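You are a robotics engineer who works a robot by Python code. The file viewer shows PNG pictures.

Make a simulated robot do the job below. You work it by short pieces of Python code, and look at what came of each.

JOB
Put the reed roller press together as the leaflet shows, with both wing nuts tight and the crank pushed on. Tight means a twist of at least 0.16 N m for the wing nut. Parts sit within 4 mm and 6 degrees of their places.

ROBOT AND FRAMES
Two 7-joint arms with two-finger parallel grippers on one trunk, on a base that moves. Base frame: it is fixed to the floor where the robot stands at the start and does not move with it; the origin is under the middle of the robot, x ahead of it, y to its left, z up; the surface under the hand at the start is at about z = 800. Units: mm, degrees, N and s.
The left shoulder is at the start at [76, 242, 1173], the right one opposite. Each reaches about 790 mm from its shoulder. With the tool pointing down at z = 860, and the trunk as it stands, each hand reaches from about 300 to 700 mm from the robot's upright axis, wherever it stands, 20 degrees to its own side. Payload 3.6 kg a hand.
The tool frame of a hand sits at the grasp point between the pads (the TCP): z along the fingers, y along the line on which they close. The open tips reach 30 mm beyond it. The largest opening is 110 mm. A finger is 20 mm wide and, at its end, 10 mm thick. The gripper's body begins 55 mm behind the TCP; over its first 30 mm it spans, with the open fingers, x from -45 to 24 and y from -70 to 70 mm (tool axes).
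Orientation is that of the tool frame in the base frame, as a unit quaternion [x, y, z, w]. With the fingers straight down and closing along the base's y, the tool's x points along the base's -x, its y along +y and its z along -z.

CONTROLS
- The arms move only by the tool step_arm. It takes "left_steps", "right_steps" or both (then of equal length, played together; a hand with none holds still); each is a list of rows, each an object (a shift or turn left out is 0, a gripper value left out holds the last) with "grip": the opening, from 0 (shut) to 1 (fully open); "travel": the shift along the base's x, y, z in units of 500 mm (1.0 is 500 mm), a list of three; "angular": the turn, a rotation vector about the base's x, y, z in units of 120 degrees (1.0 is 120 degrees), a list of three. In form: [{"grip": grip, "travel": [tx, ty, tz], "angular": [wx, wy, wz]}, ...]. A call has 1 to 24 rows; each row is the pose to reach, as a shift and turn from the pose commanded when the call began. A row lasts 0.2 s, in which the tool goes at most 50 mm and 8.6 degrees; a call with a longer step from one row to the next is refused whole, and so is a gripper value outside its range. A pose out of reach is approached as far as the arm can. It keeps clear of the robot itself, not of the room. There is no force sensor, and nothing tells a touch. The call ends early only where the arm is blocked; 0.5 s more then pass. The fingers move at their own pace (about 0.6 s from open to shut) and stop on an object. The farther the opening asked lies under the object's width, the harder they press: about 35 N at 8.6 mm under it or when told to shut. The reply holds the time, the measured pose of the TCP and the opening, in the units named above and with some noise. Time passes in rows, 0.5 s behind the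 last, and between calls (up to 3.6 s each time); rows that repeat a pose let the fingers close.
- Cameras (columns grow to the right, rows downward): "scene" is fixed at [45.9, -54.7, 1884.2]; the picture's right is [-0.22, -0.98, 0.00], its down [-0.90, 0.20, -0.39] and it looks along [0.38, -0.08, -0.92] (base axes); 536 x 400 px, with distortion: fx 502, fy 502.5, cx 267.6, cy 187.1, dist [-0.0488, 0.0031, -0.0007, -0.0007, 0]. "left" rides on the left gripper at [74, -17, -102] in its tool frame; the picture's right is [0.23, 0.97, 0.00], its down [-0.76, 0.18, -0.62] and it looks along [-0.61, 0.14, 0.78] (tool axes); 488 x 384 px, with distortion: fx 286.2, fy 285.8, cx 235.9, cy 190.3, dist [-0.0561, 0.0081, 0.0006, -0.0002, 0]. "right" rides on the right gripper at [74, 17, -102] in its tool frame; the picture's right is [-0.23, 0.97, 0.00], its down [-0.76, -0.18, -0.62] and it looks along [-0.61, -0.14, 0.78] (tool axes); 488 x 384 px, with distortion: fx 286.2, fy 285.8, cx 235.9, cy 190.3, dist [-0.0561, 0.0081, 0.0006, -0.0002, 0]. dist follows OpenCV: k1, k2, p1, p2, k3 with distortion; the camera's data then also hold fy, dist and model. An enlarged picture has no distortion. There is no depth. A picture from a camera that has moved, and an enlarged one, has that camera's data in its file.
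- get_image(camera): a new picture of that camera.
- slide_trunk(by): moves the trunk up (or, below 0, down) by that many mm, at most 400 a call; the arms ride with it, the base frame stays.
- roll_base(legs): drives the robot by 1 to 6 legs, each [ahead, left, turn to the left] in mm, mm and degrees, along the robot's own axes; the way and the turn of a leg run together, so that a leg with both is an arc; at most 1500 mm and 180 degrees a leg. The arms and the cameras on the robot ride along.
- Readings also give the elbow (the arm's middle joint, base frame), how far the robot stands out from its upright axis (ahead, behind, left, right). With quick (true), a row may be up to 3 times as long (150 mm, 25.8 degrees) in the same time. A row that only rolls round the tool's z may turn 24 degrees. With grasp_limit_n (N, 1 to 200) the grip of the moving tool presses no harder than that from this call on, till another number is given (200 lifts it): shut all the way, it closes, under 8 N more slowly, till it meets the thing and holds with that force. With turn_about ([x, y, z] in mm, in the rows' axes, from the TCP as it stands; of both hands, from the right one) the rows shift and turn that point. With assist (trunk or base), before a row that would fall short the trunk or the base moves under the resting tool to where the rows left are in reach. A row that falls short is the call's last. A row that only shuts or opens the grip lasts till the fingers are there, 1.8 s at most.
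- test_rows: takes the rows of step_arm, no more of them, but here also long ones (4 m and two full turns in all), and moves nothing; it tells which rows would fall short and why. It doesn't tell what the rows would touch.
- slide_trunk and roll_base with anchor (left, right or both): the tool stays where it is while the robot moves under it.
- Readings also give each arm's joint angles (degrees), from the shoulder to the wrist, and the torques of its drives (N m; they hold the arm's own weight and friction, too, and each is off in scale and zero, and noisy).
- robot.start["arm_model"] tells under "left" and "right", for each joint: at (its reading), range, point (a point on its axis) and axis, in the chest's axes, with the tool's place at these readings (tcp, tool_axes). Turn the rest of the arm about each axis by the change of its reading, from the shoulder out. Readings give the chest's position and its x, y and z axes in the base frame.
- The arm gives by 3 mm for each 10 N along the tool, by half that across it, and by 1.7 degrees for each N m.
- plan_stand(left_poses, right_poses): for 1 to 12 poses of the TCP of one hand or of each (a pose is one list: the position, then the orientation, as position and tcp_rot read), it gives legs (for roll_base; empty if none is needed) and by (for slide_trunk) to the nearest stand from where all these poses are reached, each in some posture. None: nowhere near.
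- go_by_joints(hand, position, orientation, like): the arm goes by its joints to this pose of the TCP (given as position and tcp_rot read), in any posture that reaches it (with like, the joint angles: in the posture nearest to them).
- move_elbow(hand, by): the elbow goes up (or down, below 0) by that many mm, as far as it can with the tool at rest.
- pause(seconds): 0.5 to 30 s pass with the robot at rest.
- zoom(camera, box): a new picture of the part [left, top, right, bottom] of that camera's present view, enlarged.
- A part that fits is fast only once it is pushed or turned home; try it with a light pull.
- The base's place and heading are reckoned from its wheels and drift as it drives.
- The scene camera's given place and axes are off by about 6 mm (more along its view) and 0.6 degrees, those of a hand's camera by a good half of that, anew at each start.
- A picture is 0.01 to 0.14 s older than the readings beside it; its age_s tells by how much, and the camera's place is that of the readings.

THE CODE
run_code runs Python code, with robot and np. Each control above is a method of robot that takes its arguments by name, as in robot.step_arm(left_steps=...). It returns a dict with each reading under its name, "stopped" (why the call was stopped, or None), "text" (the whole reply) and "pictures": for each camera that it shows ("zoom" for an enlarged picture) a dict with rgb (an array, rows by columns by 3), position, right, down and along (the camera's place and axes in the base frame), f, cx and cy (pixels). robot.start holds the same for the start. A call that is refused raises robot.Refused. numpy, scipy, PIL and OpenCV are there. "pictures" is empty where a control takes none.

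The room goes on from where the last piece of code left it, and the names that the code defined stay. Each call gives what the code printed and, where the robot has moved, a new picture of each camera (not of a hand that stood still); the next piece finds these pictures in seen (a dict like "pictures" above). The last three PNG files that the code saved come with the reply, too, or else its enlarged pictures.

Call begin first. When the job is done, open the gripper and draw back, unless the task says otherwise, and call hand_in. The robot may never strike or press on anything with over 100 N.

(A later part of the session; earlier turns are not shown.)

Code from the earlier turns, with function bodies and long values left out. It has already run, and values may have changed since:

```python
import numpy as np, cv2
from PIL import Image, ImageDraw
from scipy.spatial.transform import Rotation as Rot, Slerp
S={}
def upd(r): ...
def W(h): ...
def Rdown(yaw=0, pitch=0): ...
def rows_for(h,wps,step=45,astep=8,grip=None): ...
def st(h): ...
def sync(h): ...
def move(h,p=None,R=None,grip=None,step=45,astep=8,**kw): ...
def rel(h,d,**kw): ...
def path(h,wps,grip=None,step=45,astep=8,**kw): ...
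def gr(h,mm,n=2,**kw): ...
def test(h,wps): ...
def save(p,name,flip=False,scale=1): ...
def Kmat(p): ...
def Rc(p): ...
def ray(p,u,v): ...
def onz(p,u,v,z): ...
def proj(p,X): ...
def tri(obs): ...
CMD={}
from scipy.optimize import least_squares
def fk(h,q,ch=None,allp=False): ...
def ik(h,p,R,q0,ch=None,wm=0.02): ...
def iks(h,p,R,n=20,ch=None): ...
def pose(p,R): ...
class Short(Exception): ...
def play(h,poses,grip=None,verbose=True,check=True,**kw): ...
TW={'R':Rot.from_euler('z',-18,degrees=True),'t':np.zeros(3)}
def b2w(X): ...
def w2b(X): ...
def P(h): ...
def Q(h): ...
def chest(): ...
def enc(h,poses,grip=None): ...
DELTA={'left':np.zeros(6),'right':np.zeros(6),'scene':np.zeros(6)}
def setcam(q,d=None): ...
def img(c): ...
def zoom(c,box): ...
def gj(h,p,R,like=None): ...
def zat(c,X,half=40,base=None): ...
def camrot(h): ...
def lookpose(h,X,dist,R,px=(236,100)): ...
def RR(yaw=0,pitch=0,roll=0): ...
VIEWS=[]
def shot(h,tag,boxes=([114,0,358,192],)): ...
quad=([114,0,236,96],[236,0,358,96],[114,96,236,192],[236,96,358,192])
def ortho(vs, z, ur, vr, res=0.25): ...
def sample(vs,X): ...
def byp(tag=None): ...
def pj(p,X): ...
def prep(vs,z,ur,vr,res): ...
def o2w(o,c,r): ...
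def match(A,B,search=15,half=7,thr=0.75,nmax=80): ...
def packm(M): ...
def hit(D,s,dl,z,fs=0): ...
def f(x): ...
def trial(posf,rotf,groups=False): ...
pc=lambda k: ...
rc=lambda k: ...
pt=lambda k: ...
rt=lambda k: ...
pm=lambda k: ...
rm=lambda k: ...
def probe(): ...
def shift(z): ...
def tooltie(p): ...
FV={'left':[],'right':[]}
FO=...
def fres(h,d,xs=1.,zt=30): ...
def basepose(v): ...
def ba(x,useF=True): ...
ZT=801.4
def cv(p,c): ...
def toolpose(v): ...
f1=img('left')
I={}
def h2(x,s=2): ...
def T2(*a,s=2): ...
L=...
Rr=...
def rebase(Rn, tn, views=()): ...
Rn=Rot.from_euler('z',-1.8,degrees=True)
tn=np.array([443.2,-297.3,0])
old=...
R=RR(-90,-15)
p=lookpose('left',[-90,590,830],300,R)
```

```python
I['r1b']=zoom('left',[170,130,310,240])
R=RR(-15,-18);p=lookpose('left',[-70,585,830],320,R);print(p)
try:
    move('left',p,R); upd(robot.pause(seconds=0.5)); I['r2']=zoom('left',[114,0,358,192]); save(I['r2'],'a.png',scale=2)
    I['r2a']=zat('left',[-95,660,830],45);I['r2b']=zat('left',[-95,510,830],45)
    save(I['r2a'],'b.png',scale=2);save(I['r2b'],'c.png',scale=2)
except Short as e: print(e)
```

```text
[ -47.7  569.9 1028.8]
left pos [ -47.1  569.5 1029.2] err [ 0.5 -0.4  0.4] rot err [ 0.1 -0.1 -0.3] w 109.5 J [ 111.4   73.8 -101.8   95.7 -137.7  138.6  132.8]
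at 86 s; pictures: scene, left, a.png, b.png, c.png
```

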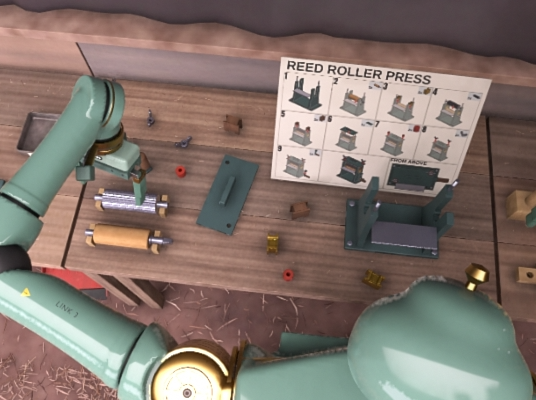

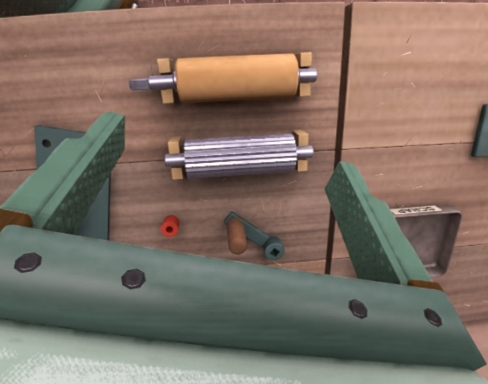

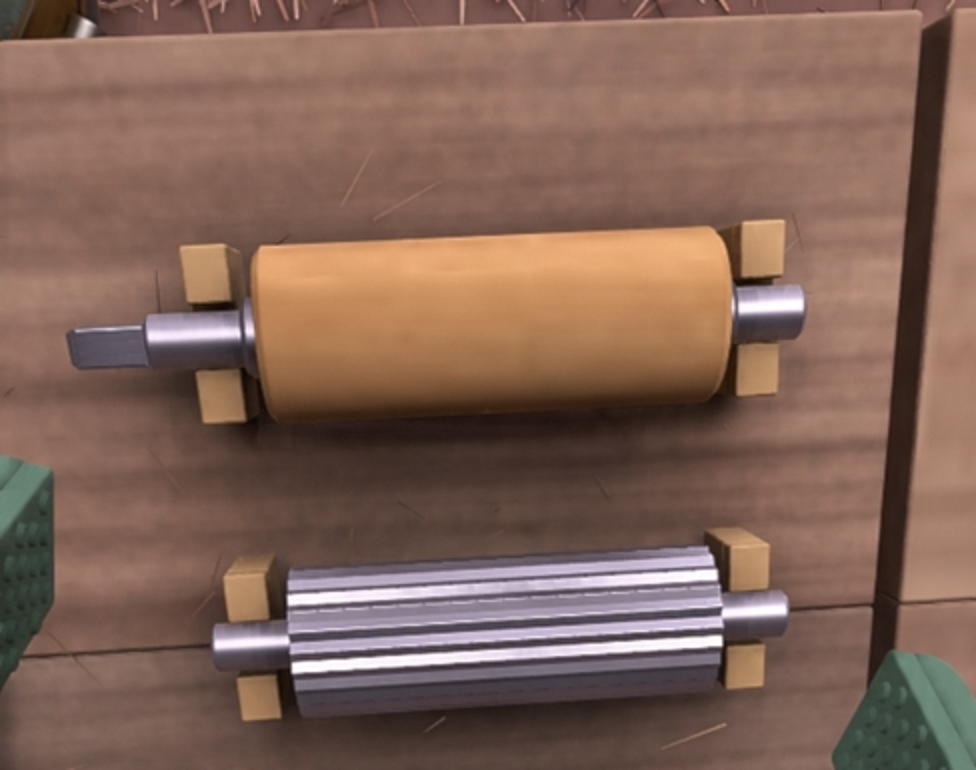

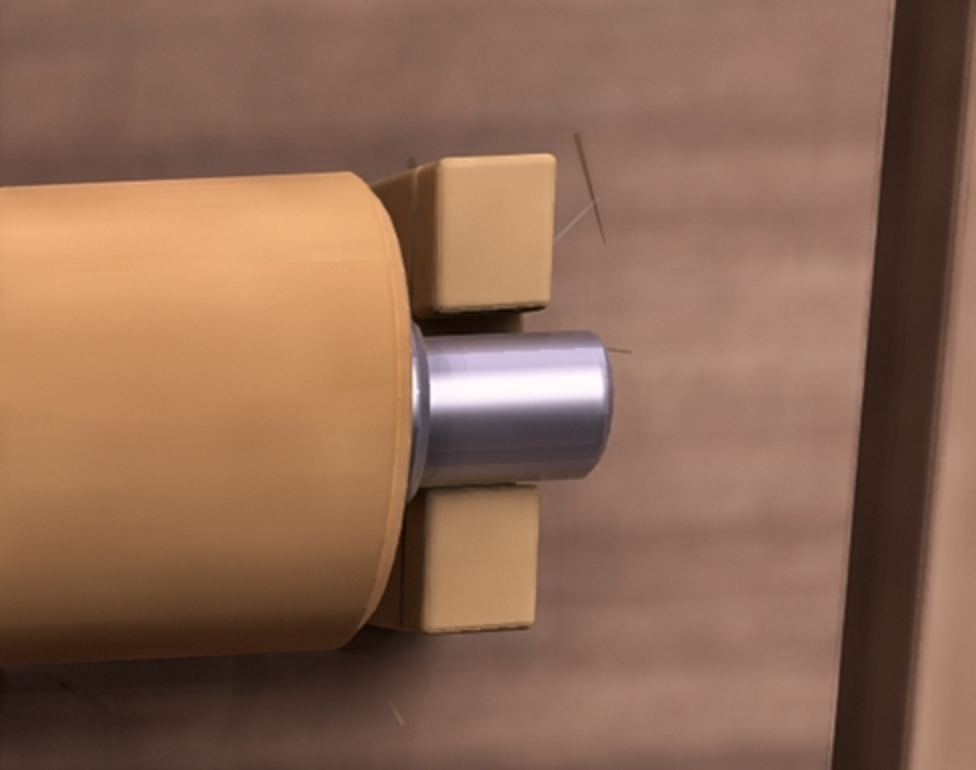

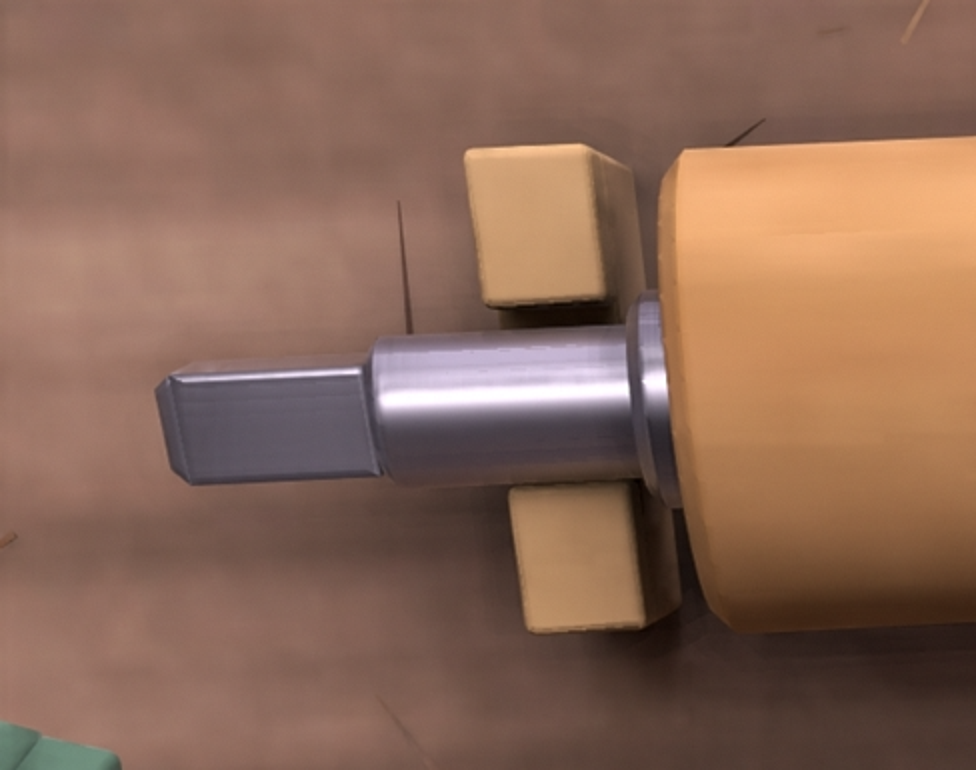

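```python
geo = r'''
def circ(c,ax,r,n=48):
    ax=np.array(ax,float);ax/=np.linalg.norm(ax);a=np.cross(ax,[0,0,1.]) if abs(ax[2])<0.9 else np.cross(ax,[1.,0,0]);a/=np.linalg.norm(a);b=np.cross(ax,a)
    t=np.linspace(0,2*np.pi,n+1); return np.array(c,float)+r*(np.outer(np.cos(t),a)+np.outer(np.sin(t),b))
def cylsil(v,c0,c1,r):
    c0=np.array(c0,float);c1=np.array(c1,float);ax=(c1-c0)/np.linalg.norm(c1-c0)
    d=v['position']-c0;d-=ax*(d@ax);D_=np.linalg.norm(d);d/=D_;b=np.cross(ax,d);cs=r/D_;sn=np.sqrt(1-cs*cs)
    return [np.array([c0,c1])+r*(d*cs+s*b*sn) for s in (1,-1)]
def cyl(v,c0,c1,r):
    ax=np.array(c1,float)-np.array(c0,float); return [circ(c0,ax,r),circ(c1,ax,r)]+cylsil(v,c0,c1,r)
def box(lo,hi):
    x=[lo[0],hi[0]];y=[lo[1],hi[1]];z=[lo[2],hi[2]]
    L=[np.array([[x[0],y[0],k],[x[1],y[0],k],[x[1],y[1],k],[x[0],y[1],k],[x[0],y[0],k]],float) for k in z]
    return L+[np.array([[a,b,z[0]],[a,b,z[1]]],float) for a in x for b in y]
def xf(L,p,R): return [R.apply(l)+p for l in L]
def draw(v,L,name=None,s=2,flip=False,col=(0,255,0),L2=None):
    im=cv2.resize(v['rgb'],None,fx=s,fy=s,interpolation=cv2.INTER_CUBIC)
    ov=im.copy()
    for LL,cc in ((L,col),(L2 or [],(255,255,0))):
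        for l in LL:
            l=np.atleast_2d(l)
            if ((l-v['position'])@v['along']).min()<5: continue
            q=(proj(v,l)+0.5)*s-0.5
            if len(q)==1: cv2.drawMarker(ov,tuple(int(round(a)) for a in q[0]),cc,cv2.MARKER_CROSS,12,1)
            else: cv2.polylines(ov,[np.round(np.clip(q,-1e4,1e4)*16).astype(np.int32)],False,cc,1,cv2.LINE_AA,4)
    im=cv2.addWeighted(im,0.3,ov,0.7,0)
    if flip: im=im[::-1,::-1]
    if name: Image.fromarray(im).save(name)
    return im
def dcurve(v,l,px):
    q=proj(v,l);a=q[:-1];d=q[1:]-a;px=np.array(px,float)
    t=np.clip(((px-a)*d).sum(1)/((d*d).sum(1)+1e-12),0,1);e=a+d*t[:,None]-px;k=np.linalg.norm(e,axis=1).argmin()
    return (d[k,0]*e[k,1]-d[k,1]*e[k,0])/np.linalg.norm(d[k])
def dmin(v,L,px): return min((dcurve(v,l,px) for l in L),key=abs)
def frameL():
    prof=np.array([[-41.4,900],[-41.4,979.3],[-17.9,979.3],[-14.9,976.3],[-14.9,908.6],[-10.4,908.6],[-7.4,905],[-7.4,893.7]])
    prof=np.vstack([prof,prof[::-1]*[-1,1]]);L=[]
    for y in (79,66,-66,-79): L.append(np.c_[prof[:,0],np.full(len(prof),y),prof[:,1]])
    for y0,y1 in ((79,66),(-66,-79)):
        for u,z in prof[[1,2,4,7,8,11,13,14]]: L.append(np.array([[u,y0,z],[u,y1,z]]))
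    for c in STUD: L+=[circ([c[0],c[1],1025],[0,0,1],3),circ([c[0],c[1],979.3],[0,0,1],4)]
    return L
STUD=[np.array([-30,72.5]),np.array([30,-72.5])]
'''
open('geo.py','w').write(geo); exec(geo)
for k,(a,b) in {'Lc ff':((433,58),(785,220)),'Lc fr':((423,118),(742,220)),'Lc rl':((617,104),(777,394)),'Lc rr':((607,163),(736,396)),'Rc fr':((324,697),(179,245)),'Rc rr':((476,724),(203,423)),'Rc rl':((483,685),(246,422)),
 'SLc fl':((783,152),(770,545)),'SLc rl':((951,194),(764,686)),'SLc rr':((937,248),(725,688))}.items(): print(k,*T2(('r1',*a),('r2',*b)))
draw(I['f3'],frameL(),'a.png')
```

```text
Lc ff [-116.2  668.5  824. ] [0.12, 0.12]
Lc fr [-116.3  655.7  828. ] [0.27, 0.27]
Lc rl [-72.  669.4 821.3] [0.18, 0.18]
Lc rr [-72.1 656.3 826.3] [0.47, 0.47]
Rc fr [-116.5  509.2  825.4] [0.32, 0.32]
Rc rr [-72.4 509.3 825.1] [0.49, 0.49]
Rc rl [-72.1 520.2 821.3] [0.15, 0.15]
SLc fl [-30.2 668.4 824.2] [0.14, 0.14]
SLc rl [ 13.7 668.9 823.4] [0.11, 0.11]
SLc rr [ 13.3 656.3 825.8] [0.69, 0.69]
at 86 s; pictures: a.png
```

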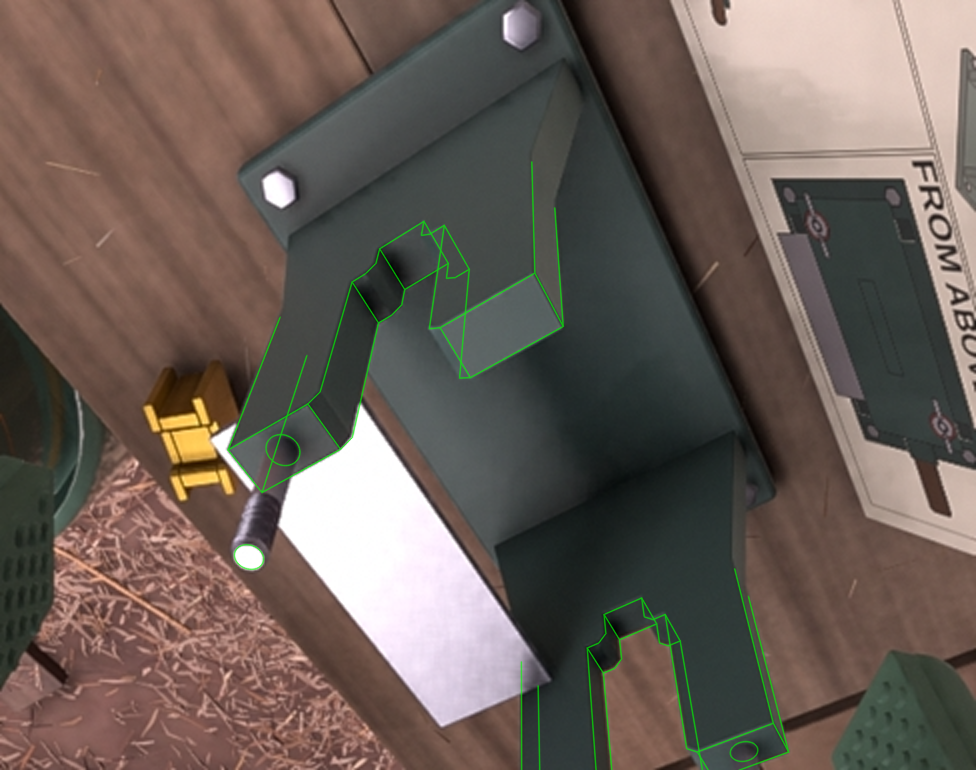

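```python
print(chest()[0],P('left'),P('right'))
r=upd(robot.slide_trunk(by=-20)); print(r['text']); sync('left');sync('right')
print(chest()[0],P('left'),P('right'))
print('edge',onz(I['r2'],h2(200),h2(34),801),onz(I['r2'],h2(900),h2(12),801))
```

```text
[-395.1   93.5 1189.5] [ -47.6  569.4 1029.6] [ -61.8 -229.9 1118.5]
t: 87.1
left_position: [478.1, 132.9, 1010.3]
left_tcp_rot: [0.299, 0.942, 0.049, -0.148]
left_gripper_width: 109.5
left_joint angles: [100.7, 75.3, -86.2, 97.6, -147.4, 147.8, 126.5]
left_joint torques: [10.13, -1.06, 8.24, -0.24, 0.12, -0.04, -0.01]
left_elbow: [288.0, 266.5, 1164.7]
right_position: [191.9, -615.2, 1099.2]
right_tcp_rot: [0.166, 0.986, 0.0, -0.001]
right_gripper_width: 110.2
right_joint angles: [91.6, 69.6, -54.1, 123.0, -141.5, 154.2, 170.4]
right_joint torques: [8.35, 1.09, 6.28, -0.51, 0.11, -0.15, 0.03]
right_elbow: [-33.3, -746.4, 1159.6]
trunk travel left (down, up): [-279.0, 484.0]
robot x, y, heading: [-60.8, -180.8, -19.0]
stands out: [524.0, 295.0, 598.0, 599.0]
chest position: [-3.9, -199.0, 1165.1]
chest axes: [[0.932, -0.3215, -0.1673], [0.3261, 0.9453, 0.0], [0.1581, -0.0546, 0.9859]]
[-388.6   94.7 1165.1] [ -47.5  570.2 1010.3] [ -63.4 -230.6 1099.2]
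edge [-168.3  517.6  801. ] [-167.6  704.9  801. ]
at 87 s; pictures: scene, right, left
```

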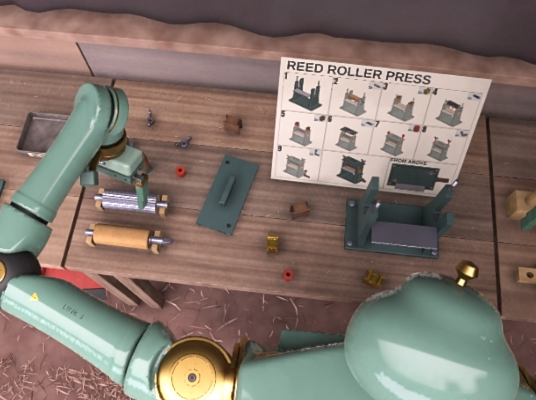

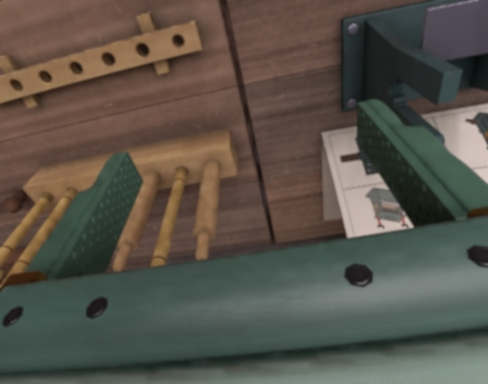

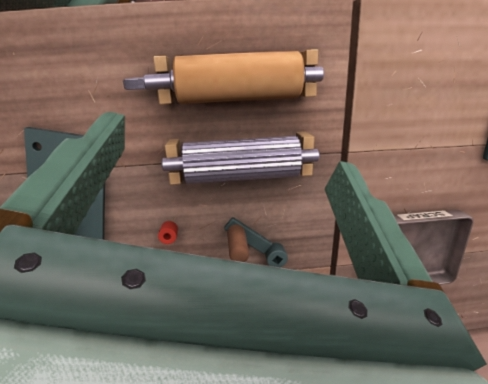

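```python
r=upd(robot.slide_trunk(by=50)); sync('left');sync('right'); print(chest()[0])
def Rroll(th,yaw=-90): return Rot.from_euler('y',th,degrees=True)*RR(yaw)
def tcp_for(c,R,e): return np.array(c,float)-R.apply([0,0,30-e])
q0=S['left_joint angles']
for th in (20,30,35):
    for c in ([-94,589,827],[0,0,1010],[0,0,905]):
        R=Rroll(th);q,e=ik('left',tcp_for(c,R,6),R,[110,30,-95,80,-115,115,100]); print(th,c,q,round(e,1))
print('leaflet pts')
# leaflet features seen in f1 (full) and f3
print(*T2(('f1b',581,291),('f3z1',890,124)))
print(*T2(('f1b',734,560),('f3',742,156)) )
print(*T2(('f1b',797,437),('f3',975,470)) )
draw(f1,[np.array([[87.9,-133.5,807.6]])],'a.png')
save(I['f3z0'],'b.png')
```

```text
[-401.8   93.9 1214.9]
20 [-94, 589, 827] [  73.4   71.8  -93.8   85.3 -121.4   99.4   72.4] 0.0
20 [0, 0, 1010] [ 101.4  -13.4  -98.9   49.8 -101.7  116.3  112.9] 0.0
20 [0, 0, 905] [  88.   -15.6  -99.3   43.7 -109.   108.8  112.7] 0.0
30 [-94, 589, 827] [  78.9   64.1 -102.5   74.5 -120.   109.    64.1] 0.0
30 [0, 0, 1010] [  98.4  -22.1 -101.8   27.6 -104.7  133.    91.5] 0.0
30 [0, 0, 905] [  83.2  -23.   -90.2   23.1 -121.7  124.    93.3] 6.4
35 [-94, 589, 827] [  80.4   59.9 -106.4   68.3 -119.3  113.6   59.3] 0.0
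35 [0, 0, 1010] [  94.3  -23.   -90.3   22.9 -121.9  142.7   83.8] 7.4
35 [0, 0, 905] [  82.7  -23.   -90.    21.  -120.7  126.2   90.5] 15.8
leaflet pts
[  87.9 -133.5  807.6] [0.16, 0.16]
[  54.2   56.2 1034.4] [49.73, 49.73]
[123.3 -83.8 880.5] [1.34, 1.34]
at 88 s; pictures: scene, right, left, a.png, b.png
```

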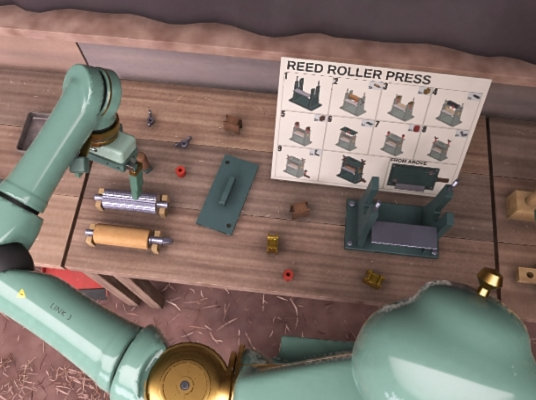

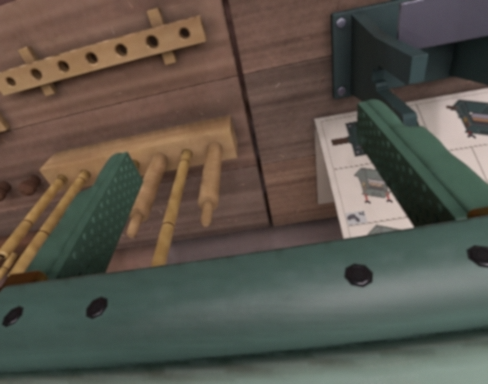

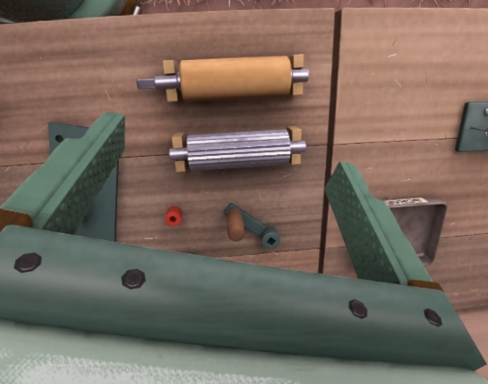

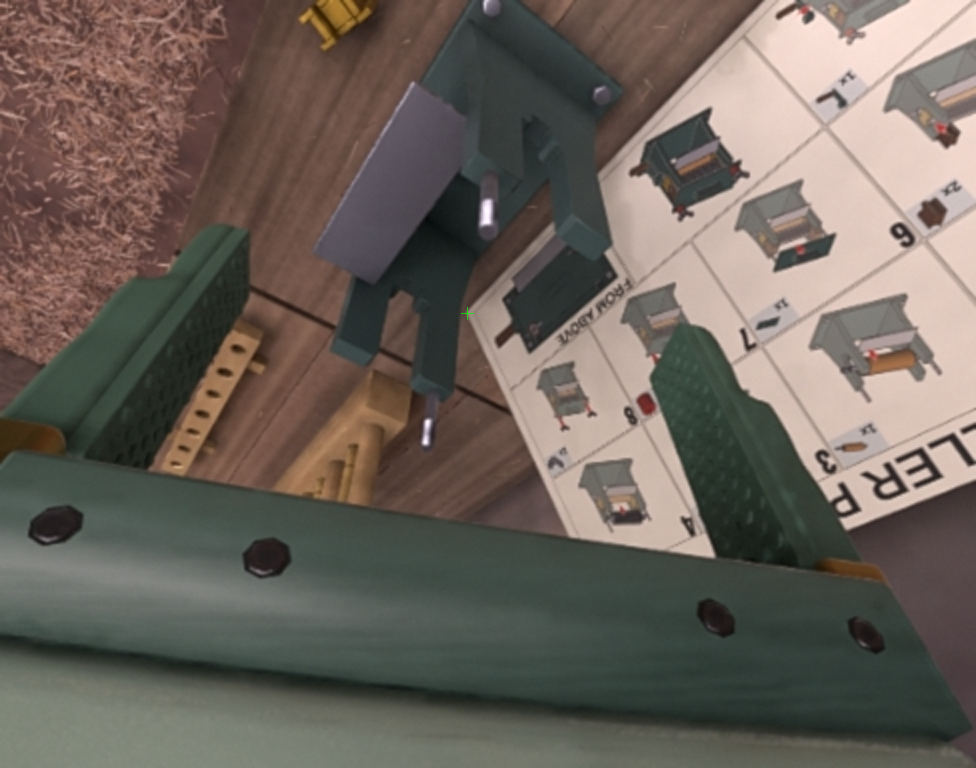

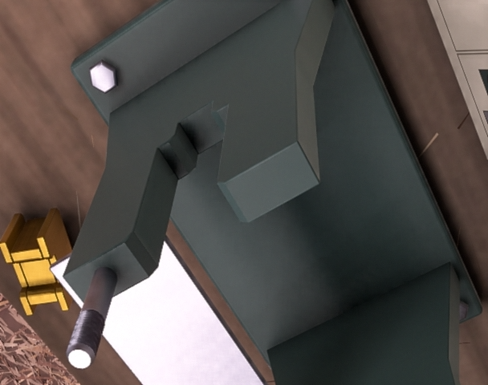

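```python
T1=[-60,230,801]
R=RR(30,0);p=lookpose('right',T1,400,R);print(p)
qs=iks('right',p,R)
print(S['right_joint angles'],P('right'))
```

```text
[-124.9  210.1 1072.2]
[ 116.5   -7.7  -97.1   97.   -99.9   93.9 -135.8] margin 15.0 elbow [ -91.   -73.3 1310.6]
[ 109.5   -7.2  -91.3   97.   134.3 -103.5  106.8] margin 16.0 elbow [ -81.4  -75.6 1277.9]
[90.8, 68.1, -57.1, 120.1, -141.5, 152.1, 170.4] [ -62.2 -230.1 1148. ]
at 88 s; pictures: none, as the robot has not moved
```

```python
upd(robot.slide_trunk(by=60)); sync('left');sync('right'); print(chest()[0])
gj('right',[-100,0,1200],RR(30,0),like=[120,25,-95,115,-100,100,-140])
nb=len(VIEWS)
for yaw,pit,rol,d,T in [(30,0,0,400,T1),(60,0,0,380,T1),(100,5,0,380,T1),(130,0,0,380,T1),(70,15,15,380,T1),(45,10,-15,400,T1),(90,-15,0,400,[-60,150,801]),(20,10,10,420,[-60,150,801])]:
    R=RR(yaw,pit,rol);p=lookpose('right',T,d,R)
    if p[1]<170: p[2]=max(p[2],1085)
    print(yaw,pit,rol,p)
    try:
        move('right',p,R); shot('right','calR',quad)
    except Short as e: print('skip',str(e)[:150])
Image.fromarray(np.vstack([np.hstack([v['rgb'] for v in VIEWS[-4:-2]]),np.hstack([v['rgb'] for v in VIEWS[-2:]])])).save('a.png')
```

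```text
[-419.5   93.  1278.7]
right pos [ -99.8    0.5 1200. ] err [0. 0. 0.] rot err [0. 0. 0.] w 110.2 J [ 133.7   29.7 -109.6  120.   -86.1   90.3 -155.6]
30 0 0 [-124.9  210.1 1072.2]
right pos [-126.7  206.8 1070.4] err [-1.8 -3.2 -1.8] rot err [-0.2 -0.2 -0.1] w 110.2 J [ 114.4  -10.4 -109.4   95.8  -93.7   78.6 -132.5]
60 0 0 [-101.4  185.5 1053.6]
right pos [-102.8  186.3 1052.8] err [-1.5  0.8 -0.8] rot err [-0.  0.  0.] w 110.2 J [ 112.9   -7.  -112.7   96.   -94.    76.  -165.3]
100 5 0 [ -59.3  147.9 1085. ]
skip right hand would fall short: row 2, 3, 4, 5, 6 (row 2: joint 7 at its end (1 is at the shoulder); short by 11.0 mm and 7.0 degrees; another posture of
130 0 0 [ -32.4  175.9 1053.6]
skip right hand would fall short: row 2, 3, 4, 5, 6, 7, 8, 9 (row 2: joint 7 at its end (1 is at the shoulder); short by 10.0 mm and 9.0 degrees; another p
70 15 15 [ -52.4   98.2 1085. ]
skip right hand would fall short: row 2, 3, 4 (row 2: joint 7 at its end (1 is at the shoulder); short by 14.0 mm and 4.0 degrees; another posture of the a
45 10 -15 [-197.8  212.2 1043.7]
skip right hand would fall short: row 3, 4 (row 3: the arm would meet the robot's body; short by 12.0 mm and 3.0 degrees; the last pose is in reach with th
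90 -15 0 [ -75.2  156.3 1085. ]
skip right hand would fall short: row 2, 3, 4, 5 (row 2: joint 7 at its end (1 is at the shoulder); short by 13.0 mm and 8.0 degrees; another posture of th
20 10 10 [-163.2   76.5 1085. ]
skip right hand would fall short: row 6 (row 6: the arm would meet the robot's body; short by 13.0 mm and 4.0 degrees; the last pose is in reach with the t
at 99 s; pictures: scene, right, left, a.png
```

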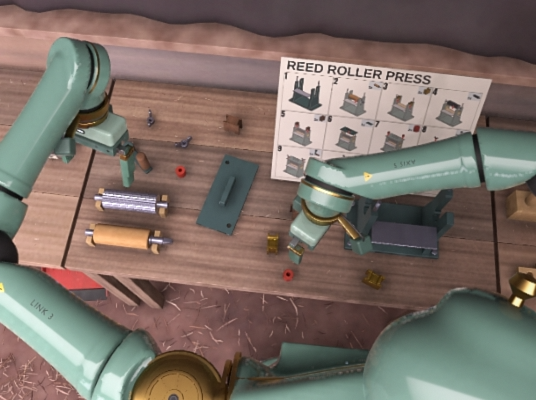

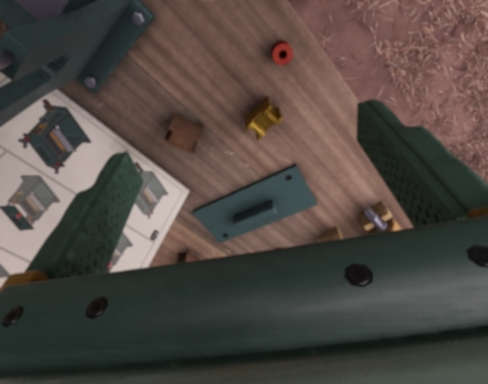

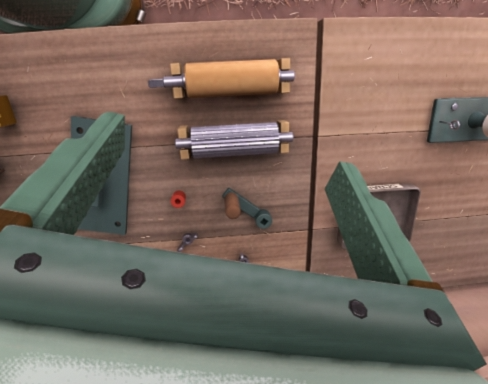

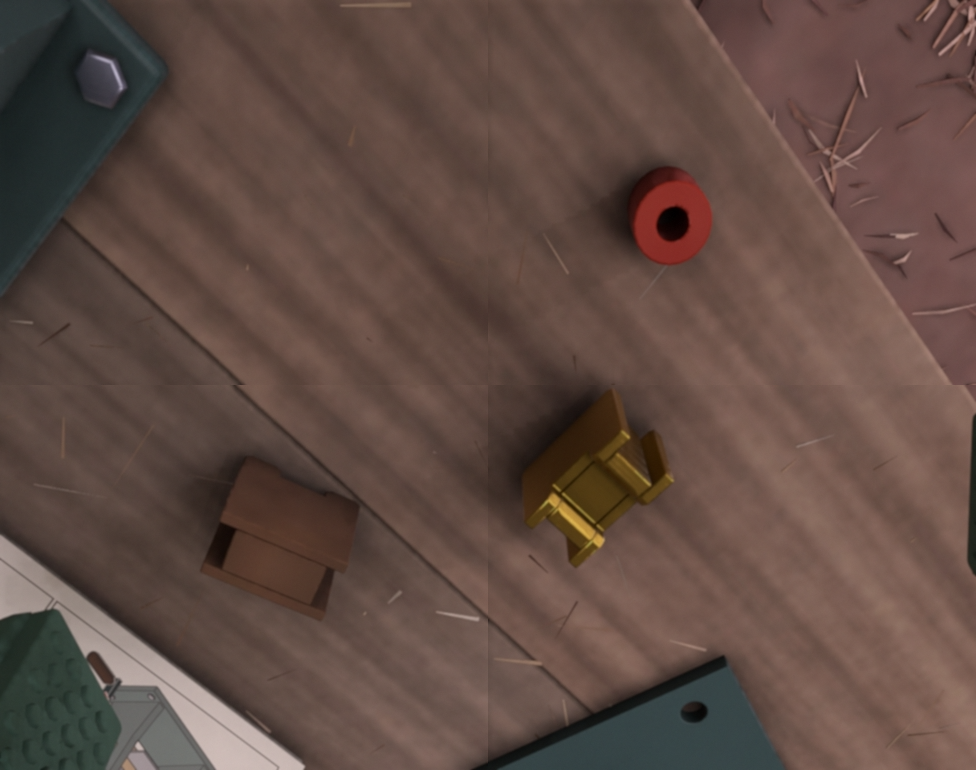

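```python
for yaw,pit,rol,d,T in [(30,-10,10,340,[0,260,801]),(0,0,0,380,[0,260,801]),(-40,0,-15,380,[-20,220,801]),(-80,5,0,380,[-40,180,801]),(-60,-10,0,420,[-60,120,801]),(0,-10,0,420,[-70,100,801])]:
    R=RR(yaw,pit,rol);p=lookpose('right',T,d,R)
    if p[1]<170: p[2]=max(p[2],1090)
    print(yaw,pit,rol,p)
    try:
        move('right',p,R); shot('right','calR',quad)
    except Short as e: print('skip',str(e)[:150])
for w in [110,60,20]:
    gr('right',w,n=4,verbose=False); upd(robot.pause(seconds=0.5)); b=tooltie(img('right'))
    for sgn in (1,-1):
        u,v=proj(b,[0,sgn*(W('right')/2+4),22])[0]
        z=tooltie(zoom('right',[u-40,v-32,u+40,v+32])); z['sgn']=sgn; FV['right'].append(z)
gr('right',110,n=3)
Image.fromarray(np.vstack([np.hstack([z['rgb'] for z in FV['right'][i:i+2]]) for i in (0,2,4)])).save('a.png')
```

```text
30 -10 10 [   7.2  232.8 1019.4]
skip right hand would fall short: row 4, 5 (row 4: joint 7 at its end (1 is at the shoulder); short by 20.0 mm and 5.0 degrees; another posture of the arm 
0 0 0 [ -59.2  273.6 1053.6]
right pos [ -60.   272.1 1054.2] err [-0.9 -1.5  0.6] rot err [-0.2  0.1  0.1] w 110.2 J [ 108.   -23.1 -112.9   64.6  -90.    84.4 -122.7]
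-40 0 -15 [ -14.9  318.2 1041.5]
skip right hand would fall short: row 2, 3, 4, 5, 6 (row 2: joint 2 at its end (1 is at the shoulder); short by 12.0 mm and 6.0 degrees; no clear posture r
-80 5 0 [ -40.7  262.1 1047.5]
right pos [ -39.5  261.2 1046.9] err [ 1.1 -0.9 -0.6] rot err [ 0.1  0.3 -0.3] w 110.2 J [ 101.6  -23.4 -107.9   57.8 -104.2   97.   -49.9]
-60 -10 0 [ -56.3  147.2 1099.2]
right pos [ -57.8  149.5 1096.7] err [-1.5  2.2 -2.5] rot err [-0.1 -0.1  0.2] w 110.2 J [ 104.7    8.6  -99.3   95.8 -100.4   87.   -60.4]
0 -10 0 [ -91.7  116.8 1099.2]
right pos [ -92.1  116.5 1099.8] err [-0.4 -0.3  0.6] rot err [-0.2 -0.  -0.1] w 110.2 J [ 109.3    9.2 -103.3  100.8  -94.8   92.5 -120.6]
right pos [ -92.5  116.7 1099.8] err [-0.8 -0.1  0.6] rot err [-0.3  0.2  0. ] w 109.7 J [ 109.2    9.1 -103.3  100.7  -94.7   92.6 -120.7]
at 117 s; pictures: scene, right, a.png
```

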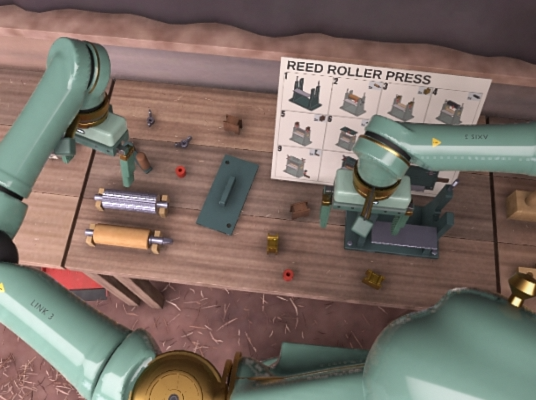

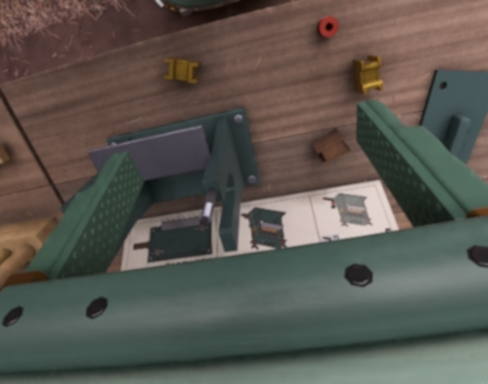

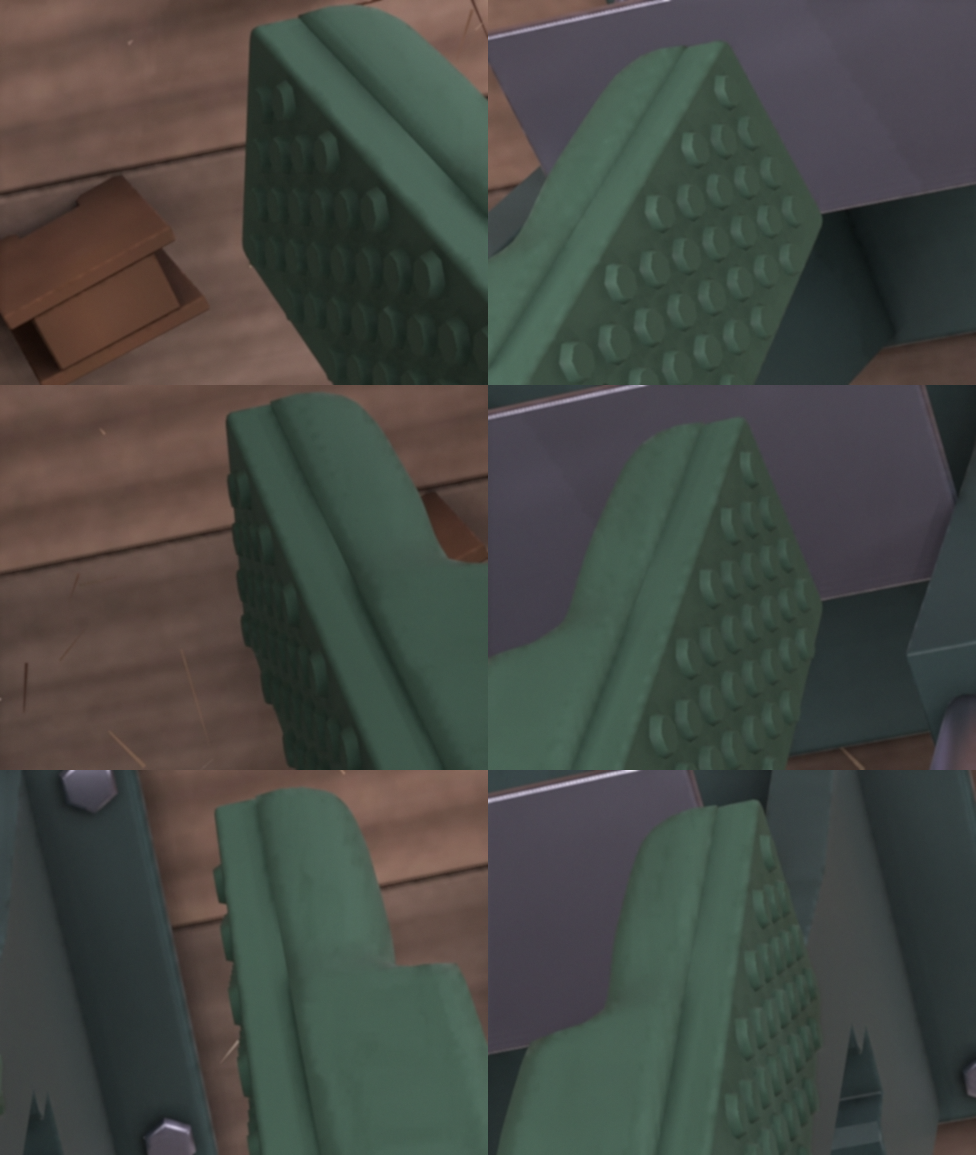

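```python
FO['right']=[(0,10,251,28),(0,-10,243,250),(1,10,723-488,40),(1,-10,822-488,218),(2,10,226,414-385),(3,10,745-488,416-385),(3,-10,821-488,600-385),(4,10,216,806-770),(5,10,759-488,800-770)]
s=least_squares(lambda d:np.r_[fres('right',d)/2,d[3:]/0.2,d[:3]/4],np.zeros(6)); print(np.round(s.x,2).tolist(),fres('right',s.x))
DELTA['right']=s.x.copy()
for v in VIEWS:setcam(v)
GR=byp('calR');GL=byp('calL')
def gba(free,fixed,h,ur,vr,srch):
    OO={k:prep(g,ZT,ur,vr,0.35) for k,g in {**free,**fixed}.items()}
    M=[]
    for a in free:
        for b in OO:
            if b in fixed or a<b: M+=match(OO[a],OO[b],search=srch,thr=0.7)
    D=packm(M); ks=list(free); n=len(ks)
    def F(x):
        d=x[:6];o=x[6:].reshape(n,6);D2=dict(D)
        for s_ in 'ab':
            p=D['p'+s_].copy();R=D['R'+s_].copy()
            for j,k in enumerate(ks):
                m=D['i'+s_]==k; p[m]+=o[j,:3]; R[m]=R[m]@Rot.from_rotvec(np.radians(o[j,3:])).as_matrix()
            D2['p'+s_]=p;D2['R'+s_]=R
        dl={'left':DELTA['left'],'right':DELTA['right']};dl[h]=d
        r=(hit(D2,'a',dl,ZT)-hit(D2,'b',dl,ZT))[:,:2];F.e=np.linalg.norm(r,axis=1)
        r=r/0.3; r=r/(1+(r**2).sum(1,keepdims=True))**F.pw*0.8
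        return np.r_[r.ravel(),(o/np.array([.5,.5,.5,.07,.07,.07])).ravel(),d[3:]/0.4,d[:3]/5,fres(h,d)/3]
    x=np.r_[DELTA[h],np.zeros(6*n)]
    for F.pw in (0.25,0.5): x=least_squares(F,x,x_scale='jac',max_nfev=40).x
    F(x); print(len(M),(D['cb']!=h).sum(),np.round(x[:6],2).tolist(),np.percentile(F.e,[25,50,75,90]).round(2).tolist(),fres(h,x[:6])); print(np.round(x[6:].reshape(n,6),2).tolist())
    return x
x=gba(GR,{k:GL[k] for k in (0,5,7,11)},'right',(-165,170),(0,560),12)
```

```text
[-2.43, -2.36, 12.31, 0.45, -0.2, 0.15] [ 1.5 -2.8 -0.8  6.9 -1.9 -4.5  1.5  5.6 -4.1 -2.4  1.1 -4.7  6.5 10.2
 -9.4 -0.2  6.4 -6.2]
593 4 [-1.89, -1.65, 12.32, 0.17, 0.01, 0.2] [0.07, 0.11, 0.2, 0.43] [ 0.9 -3.3 -0.4  7.  -0.8 -4.6  2.3  5.8 -4.8 -2.8  1.4 -4.9  6.8 10.5
 -9.9 -0.5  6.2 -6.3]
[[-0.19, -0.1, 0.11, 0.01, -0.01, -0.03], [0.13, 0.05, -0.17, 0.02, -0.01, 0.04], [-0.17, -0.5, 0.48, 0.05, -0.01, -0.01], [-0.42, 0.05, 0.6, 0.03, -0.02, 0.04], [0.4, 0.13, -0.01, -0.02, 0.04, 0.07], [0.26, 0.38, -0.7, -0.02, 0.01, -0.08]]
at 117 s; pictures: none, as the robot has not moved
```

```python
DELTA['right']=x[:6].copy()
for j,k in enumerate(GR):
    o=x[6:].reshape(-1,6)[j]
    for v in GR[k]:
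        v['p0']=v['p0']+o[:3]; v['R0']=v['R0']@Rot.from_rotvec(np.radians(o[3:])).as_matrix(); setcam(v)
R=RR(0,5);p=lookpose('right',[0,0,930],310,R);print(p)
try: move('right',p,R)
except Short as e: print(e)
shot('right','mapF',quad)
I['g1']=zoom('right',[114,20,358,212]); draw(I['g1'],frameL(),'a.png')
I['g1z']=zat('right',[0,72,970],60); draw(I['g1z'],frameL(),'b.png')
```

```text
[ -50.8    7.9 1113.5]
right pos [ -52.8    6.7 1113.8] err [-2.  -1.2  0.3] rot err [-0.1 -0.1 -0. ] w 109.7 J [ 117.3   28.5 -109.3  117.3 -106.6   87.9 -120.1]
at 119 s; pictures: scene, right, a.png, b.png
```

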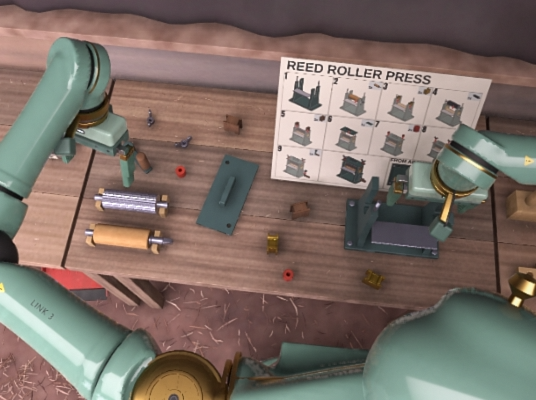

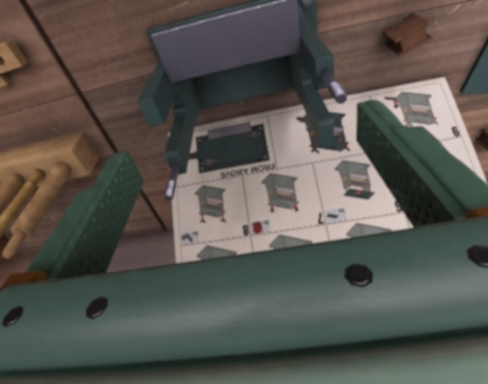

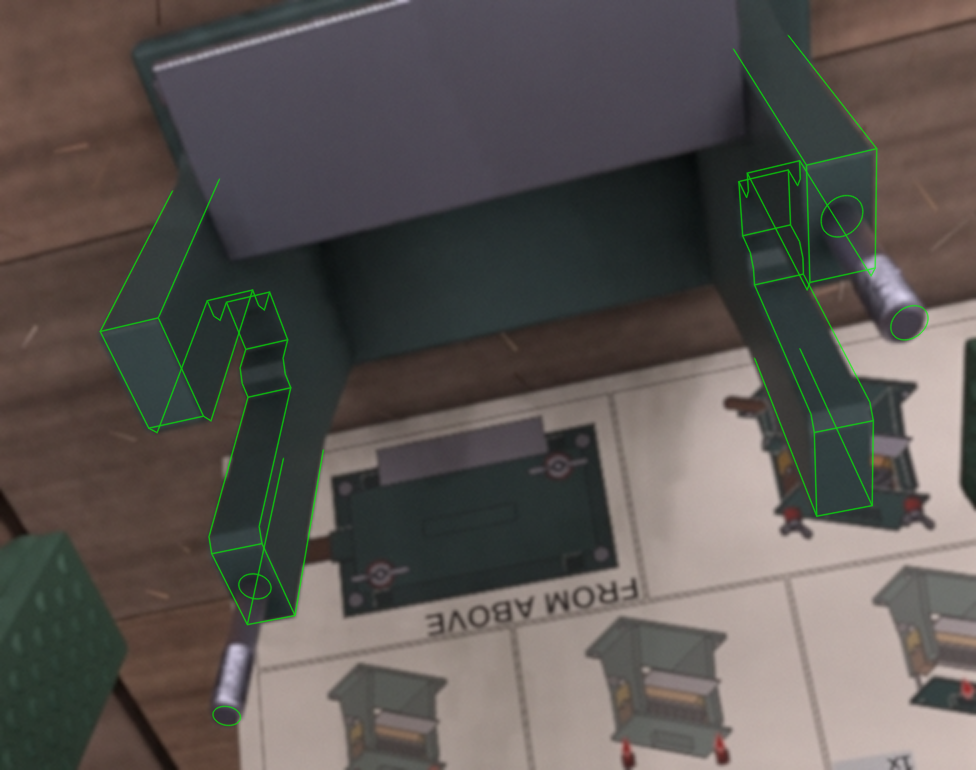

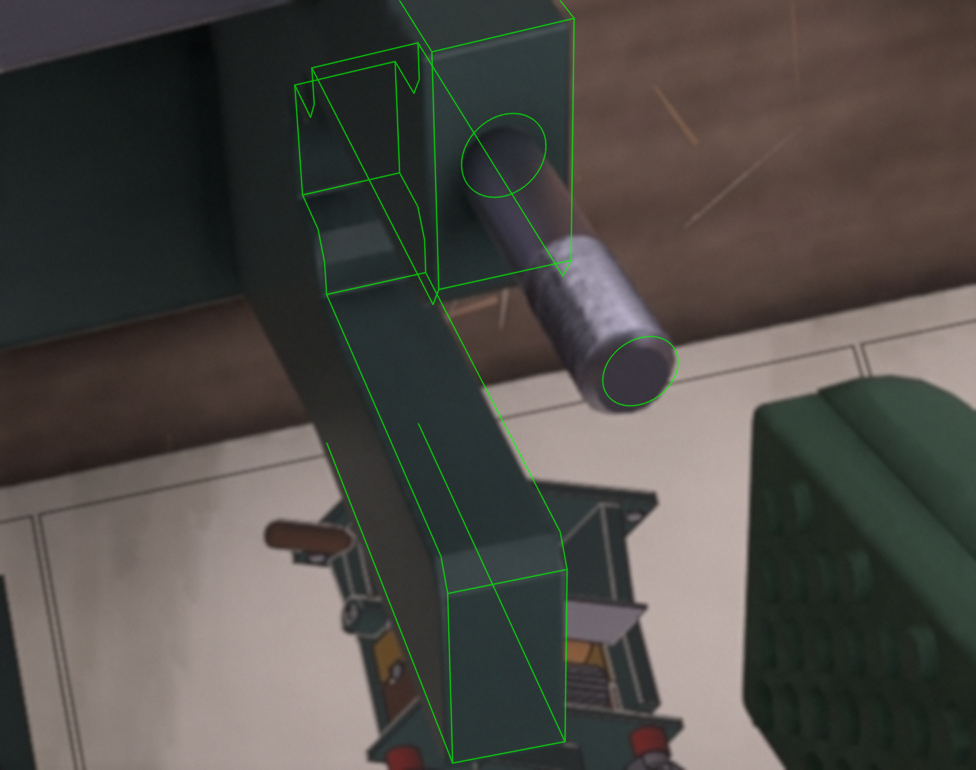

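```python
print('studL',T2(('f1',449,712),('f3z0',160,717),('g1z',637,374)))
print('studR',T2(('f3z1',712,746),('g1',226,716)))
MAPV={**byp('calL'),**byp('calR'),**byp('mapF')}
for j,k in enumerate(['f1','f1b','f3','f3z1','r1','r2']): I[k]['pid']=100+j; MAPV[100+j]=[I[k]]
MAP={}
def getmap():
    for k,g in MAPV.items():
        if k not in MAP:
            c=np.mean([onz(v,244,192,ZT) for v in g],0)
            MAP[k]=prep(g,ZT,(-165,290),(-250,760),0.35); MAP[k]['c']=c
    return MAP
def locviews(groups,srch=10,apply=True,yaw=True,nref=5):
    getmap();M=[]
    for g in groups:
        c=np.mean([onz(v,244,192,ZT) for v in g],0)
        A=prep(g,ZT,(-165,290),(-250,760),0.35)
        ks=sorted(MAP,key=lambda k:-(MAP[k]['ok'][::8,::8]&A['ok'][::8,::8]).sum())[:nref]
        m=[]
        for k in ks: m+=match(A,MAP[k],search=srch,thr=0.7)
        print('matches',len(m),'median shift',np.median([q[3]-q[1] for q in m],0).round(2).tolist() if m else None); M+=m
    a=np.array([q[1] for q in M]);b=np.array([q[3] for q in M]);c=a.mean(0)
    def F(x): return np.r_[(Rot.from_euler('z',x[2],degrees=True).apply(a-c)+c+[x[0],x[1],0]-b)[:,:2].ravel(),x[2]*(0.1 if yaw else 100)]
    x=np.r_[np.median(b-a,0)[:2],0]
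    for fs in (2,0.4): x=least_squares(F,x,loss='cauchy',f_scale=fs).x
    e=np.linalg.norm(F(x)[:-1].reshape(-1,2),axis=1); print('fix',x.round(2).tolist(),'at',c,'inl',(e<0.8).sum(),'/',len(e),'med',np.median(e).round(2))
    if apply:
        Rf=Rot.from_euler('z',x[2],degrees=True);tf=c+[x[0],x[1],0]-Rf.apply(c)  # new = Rf*old+tf
        rebase(Rf.inv(),-Rf.inv().apply(tf),[v for g in groups for v in g])
    return x
def qshot(h):
    upd(robot.pause(seconds=0.5)); out=[]
    for b in quad:
        z=zoom(h,b); z['pid']=-1; out.append(z)
    return out
def drive(du,dv):
    hd=S['robot x, y, heading'][2]; d=Rot.from_euler('z',-hd,degrees=True).apply(TW['R'].apply([du,dv,0]))
    r=upd(robot.roll_base(legs=[[float(d[0]),float(d[1]),0]]))
    if r['stopped']: print(r['text'])
    upd(robot.pause(seconds=1.0)); sync('left');sync('right'); print('base',b2w(np.r_[S['robot x, y, heading'][:2],0]),S['robot x, y, heading'][2])
drive(10,-100)
R=RR(0,-10);move('right',lookpose('right',[-70,130,801],420,R),R)
ga,gb=qshot('left'),qshot('right')
locviews([ga,gb]); save(gb[0],'a.png')
```

```text
studL (array([ -29.8,   72.4, 1024.9]), [0.2, 0.12, 0.15])
studR (array([  29.8,  -72.2, 1024.8]), [0.46, 0.46])
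base [-436.5   -7.8    0. ] -19.2
right pos [ -92.4  142.8 1092.6] err [-0.6 -4.  -6.6] rot err [-0.3  0.3  0.2] w 109.7 J [ 106.7  -14.6 -102.    75.4  -93.    95.3 -122.9]
matches 31 median shift [0.08, 0.81, 0.0]
matches 241 median shift [0.0, 1.31, 0.0]
fix [0.02, 1.28, -0.03] at [-35.4 203.6 801.4] inl 244 / 272 med 0.15
at 124 s; pictures: scene, right, left, a.png
```

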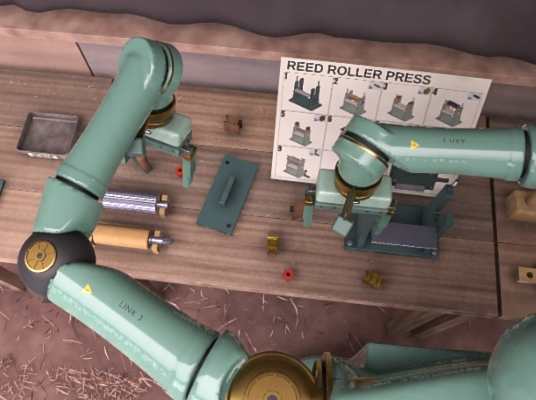

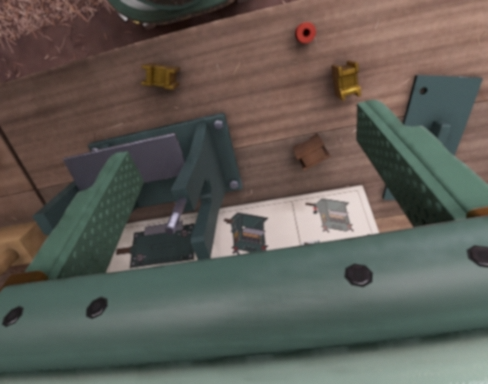

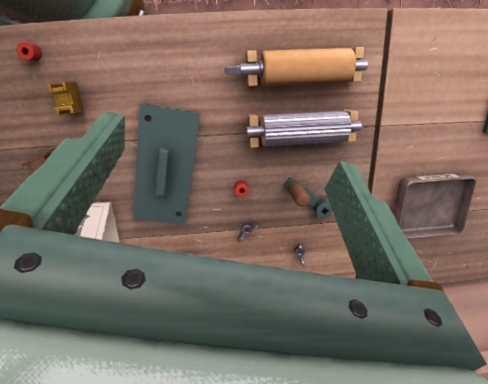

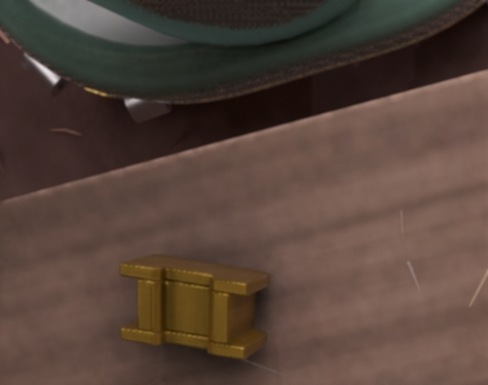

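```python
def meas(h):
    v=img(h); return toolpose(v)
def fine(h,p,R=None,tol=0.5,atol=0.25,n=3,verbose=True):
    p=np.array(p,float); R=R or CMD[h][1]
    for i in range(n+1):
        pm,Rm=meas(h); CMD[h]=(pm,Rm); e=p-pm; a=np.degrees((R*Rm.inv()).as_rotvec())
        if (np.abs(e).max()<tol and np.abs(a).max()<atol) or i==n: break
        play(h,rows_for(h,[(p,R)]),verbose=False)
    CMD[h]=(pm,Rm)
    if verbose: print(h,'fine',pm,'left err',-e,np.round(-a,2).tolist(),'n',i,'w',W(h))
    return pm,Rm
def go(h,p,R=None,**kw):
    R=R or CMD[h][1]; move(h,p,R,verbose=False,**kw); return fine(h,p,R)
R=RR(40,10);p=lookpose('right',[0,0,930],340,R);print(p)
fine('right',CMD['right'][0]+[0,0,10],n=1)
path('right',[([-90,0,1120],RR(20,0)),([-110,-190,1110],RR(45,10))])
Rp=Rroll(20); cW=np.array([-94.2,588.7,827.])
pg=tcp_for(cW,Rp,7)
path('left',[([-70,560,1040],RR(-60,0)),(pg-Rp.apply([0,0,110]),Rp)])
fine('left',pg-Rp.apply([0,0,110]),Rp)
I['r3']=zoom('left',[130,20,350,240]); save(I['r3'],'a.png',scale=2)
```

```text
[ -69.4  -44.7 1134.1]
right fine [ -90.3  151.3 1110.8] left err [1.4 3.2 1.6] [-0.05, 0.08, 0.18] n 1 w 109.7
right pos [-113.3 -187.9 1114. ] err [-3.3  2.1  4. ] rot err [ 0.2 -0.3 -0.2] w 109.7 J [ 124.    55.6 -114.9  141.7 -110.    82.1 -164.5]
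left pos [-50.8 589.8 950.1] err [-2.1  1.1 -1.9] rot err [-0.4  0.3  0.2] w 109.5 J [  73.6   65.2  -86.7   55.  -128.4  112.3   42.3]
left fine [-49.5 588.3 951.7] left err [-0.8 -0.4 -0.3] [0.16, -0.18, 0.07] n 3 w 109.5
at 131 s; pictures: scene, right, left, a.png
```

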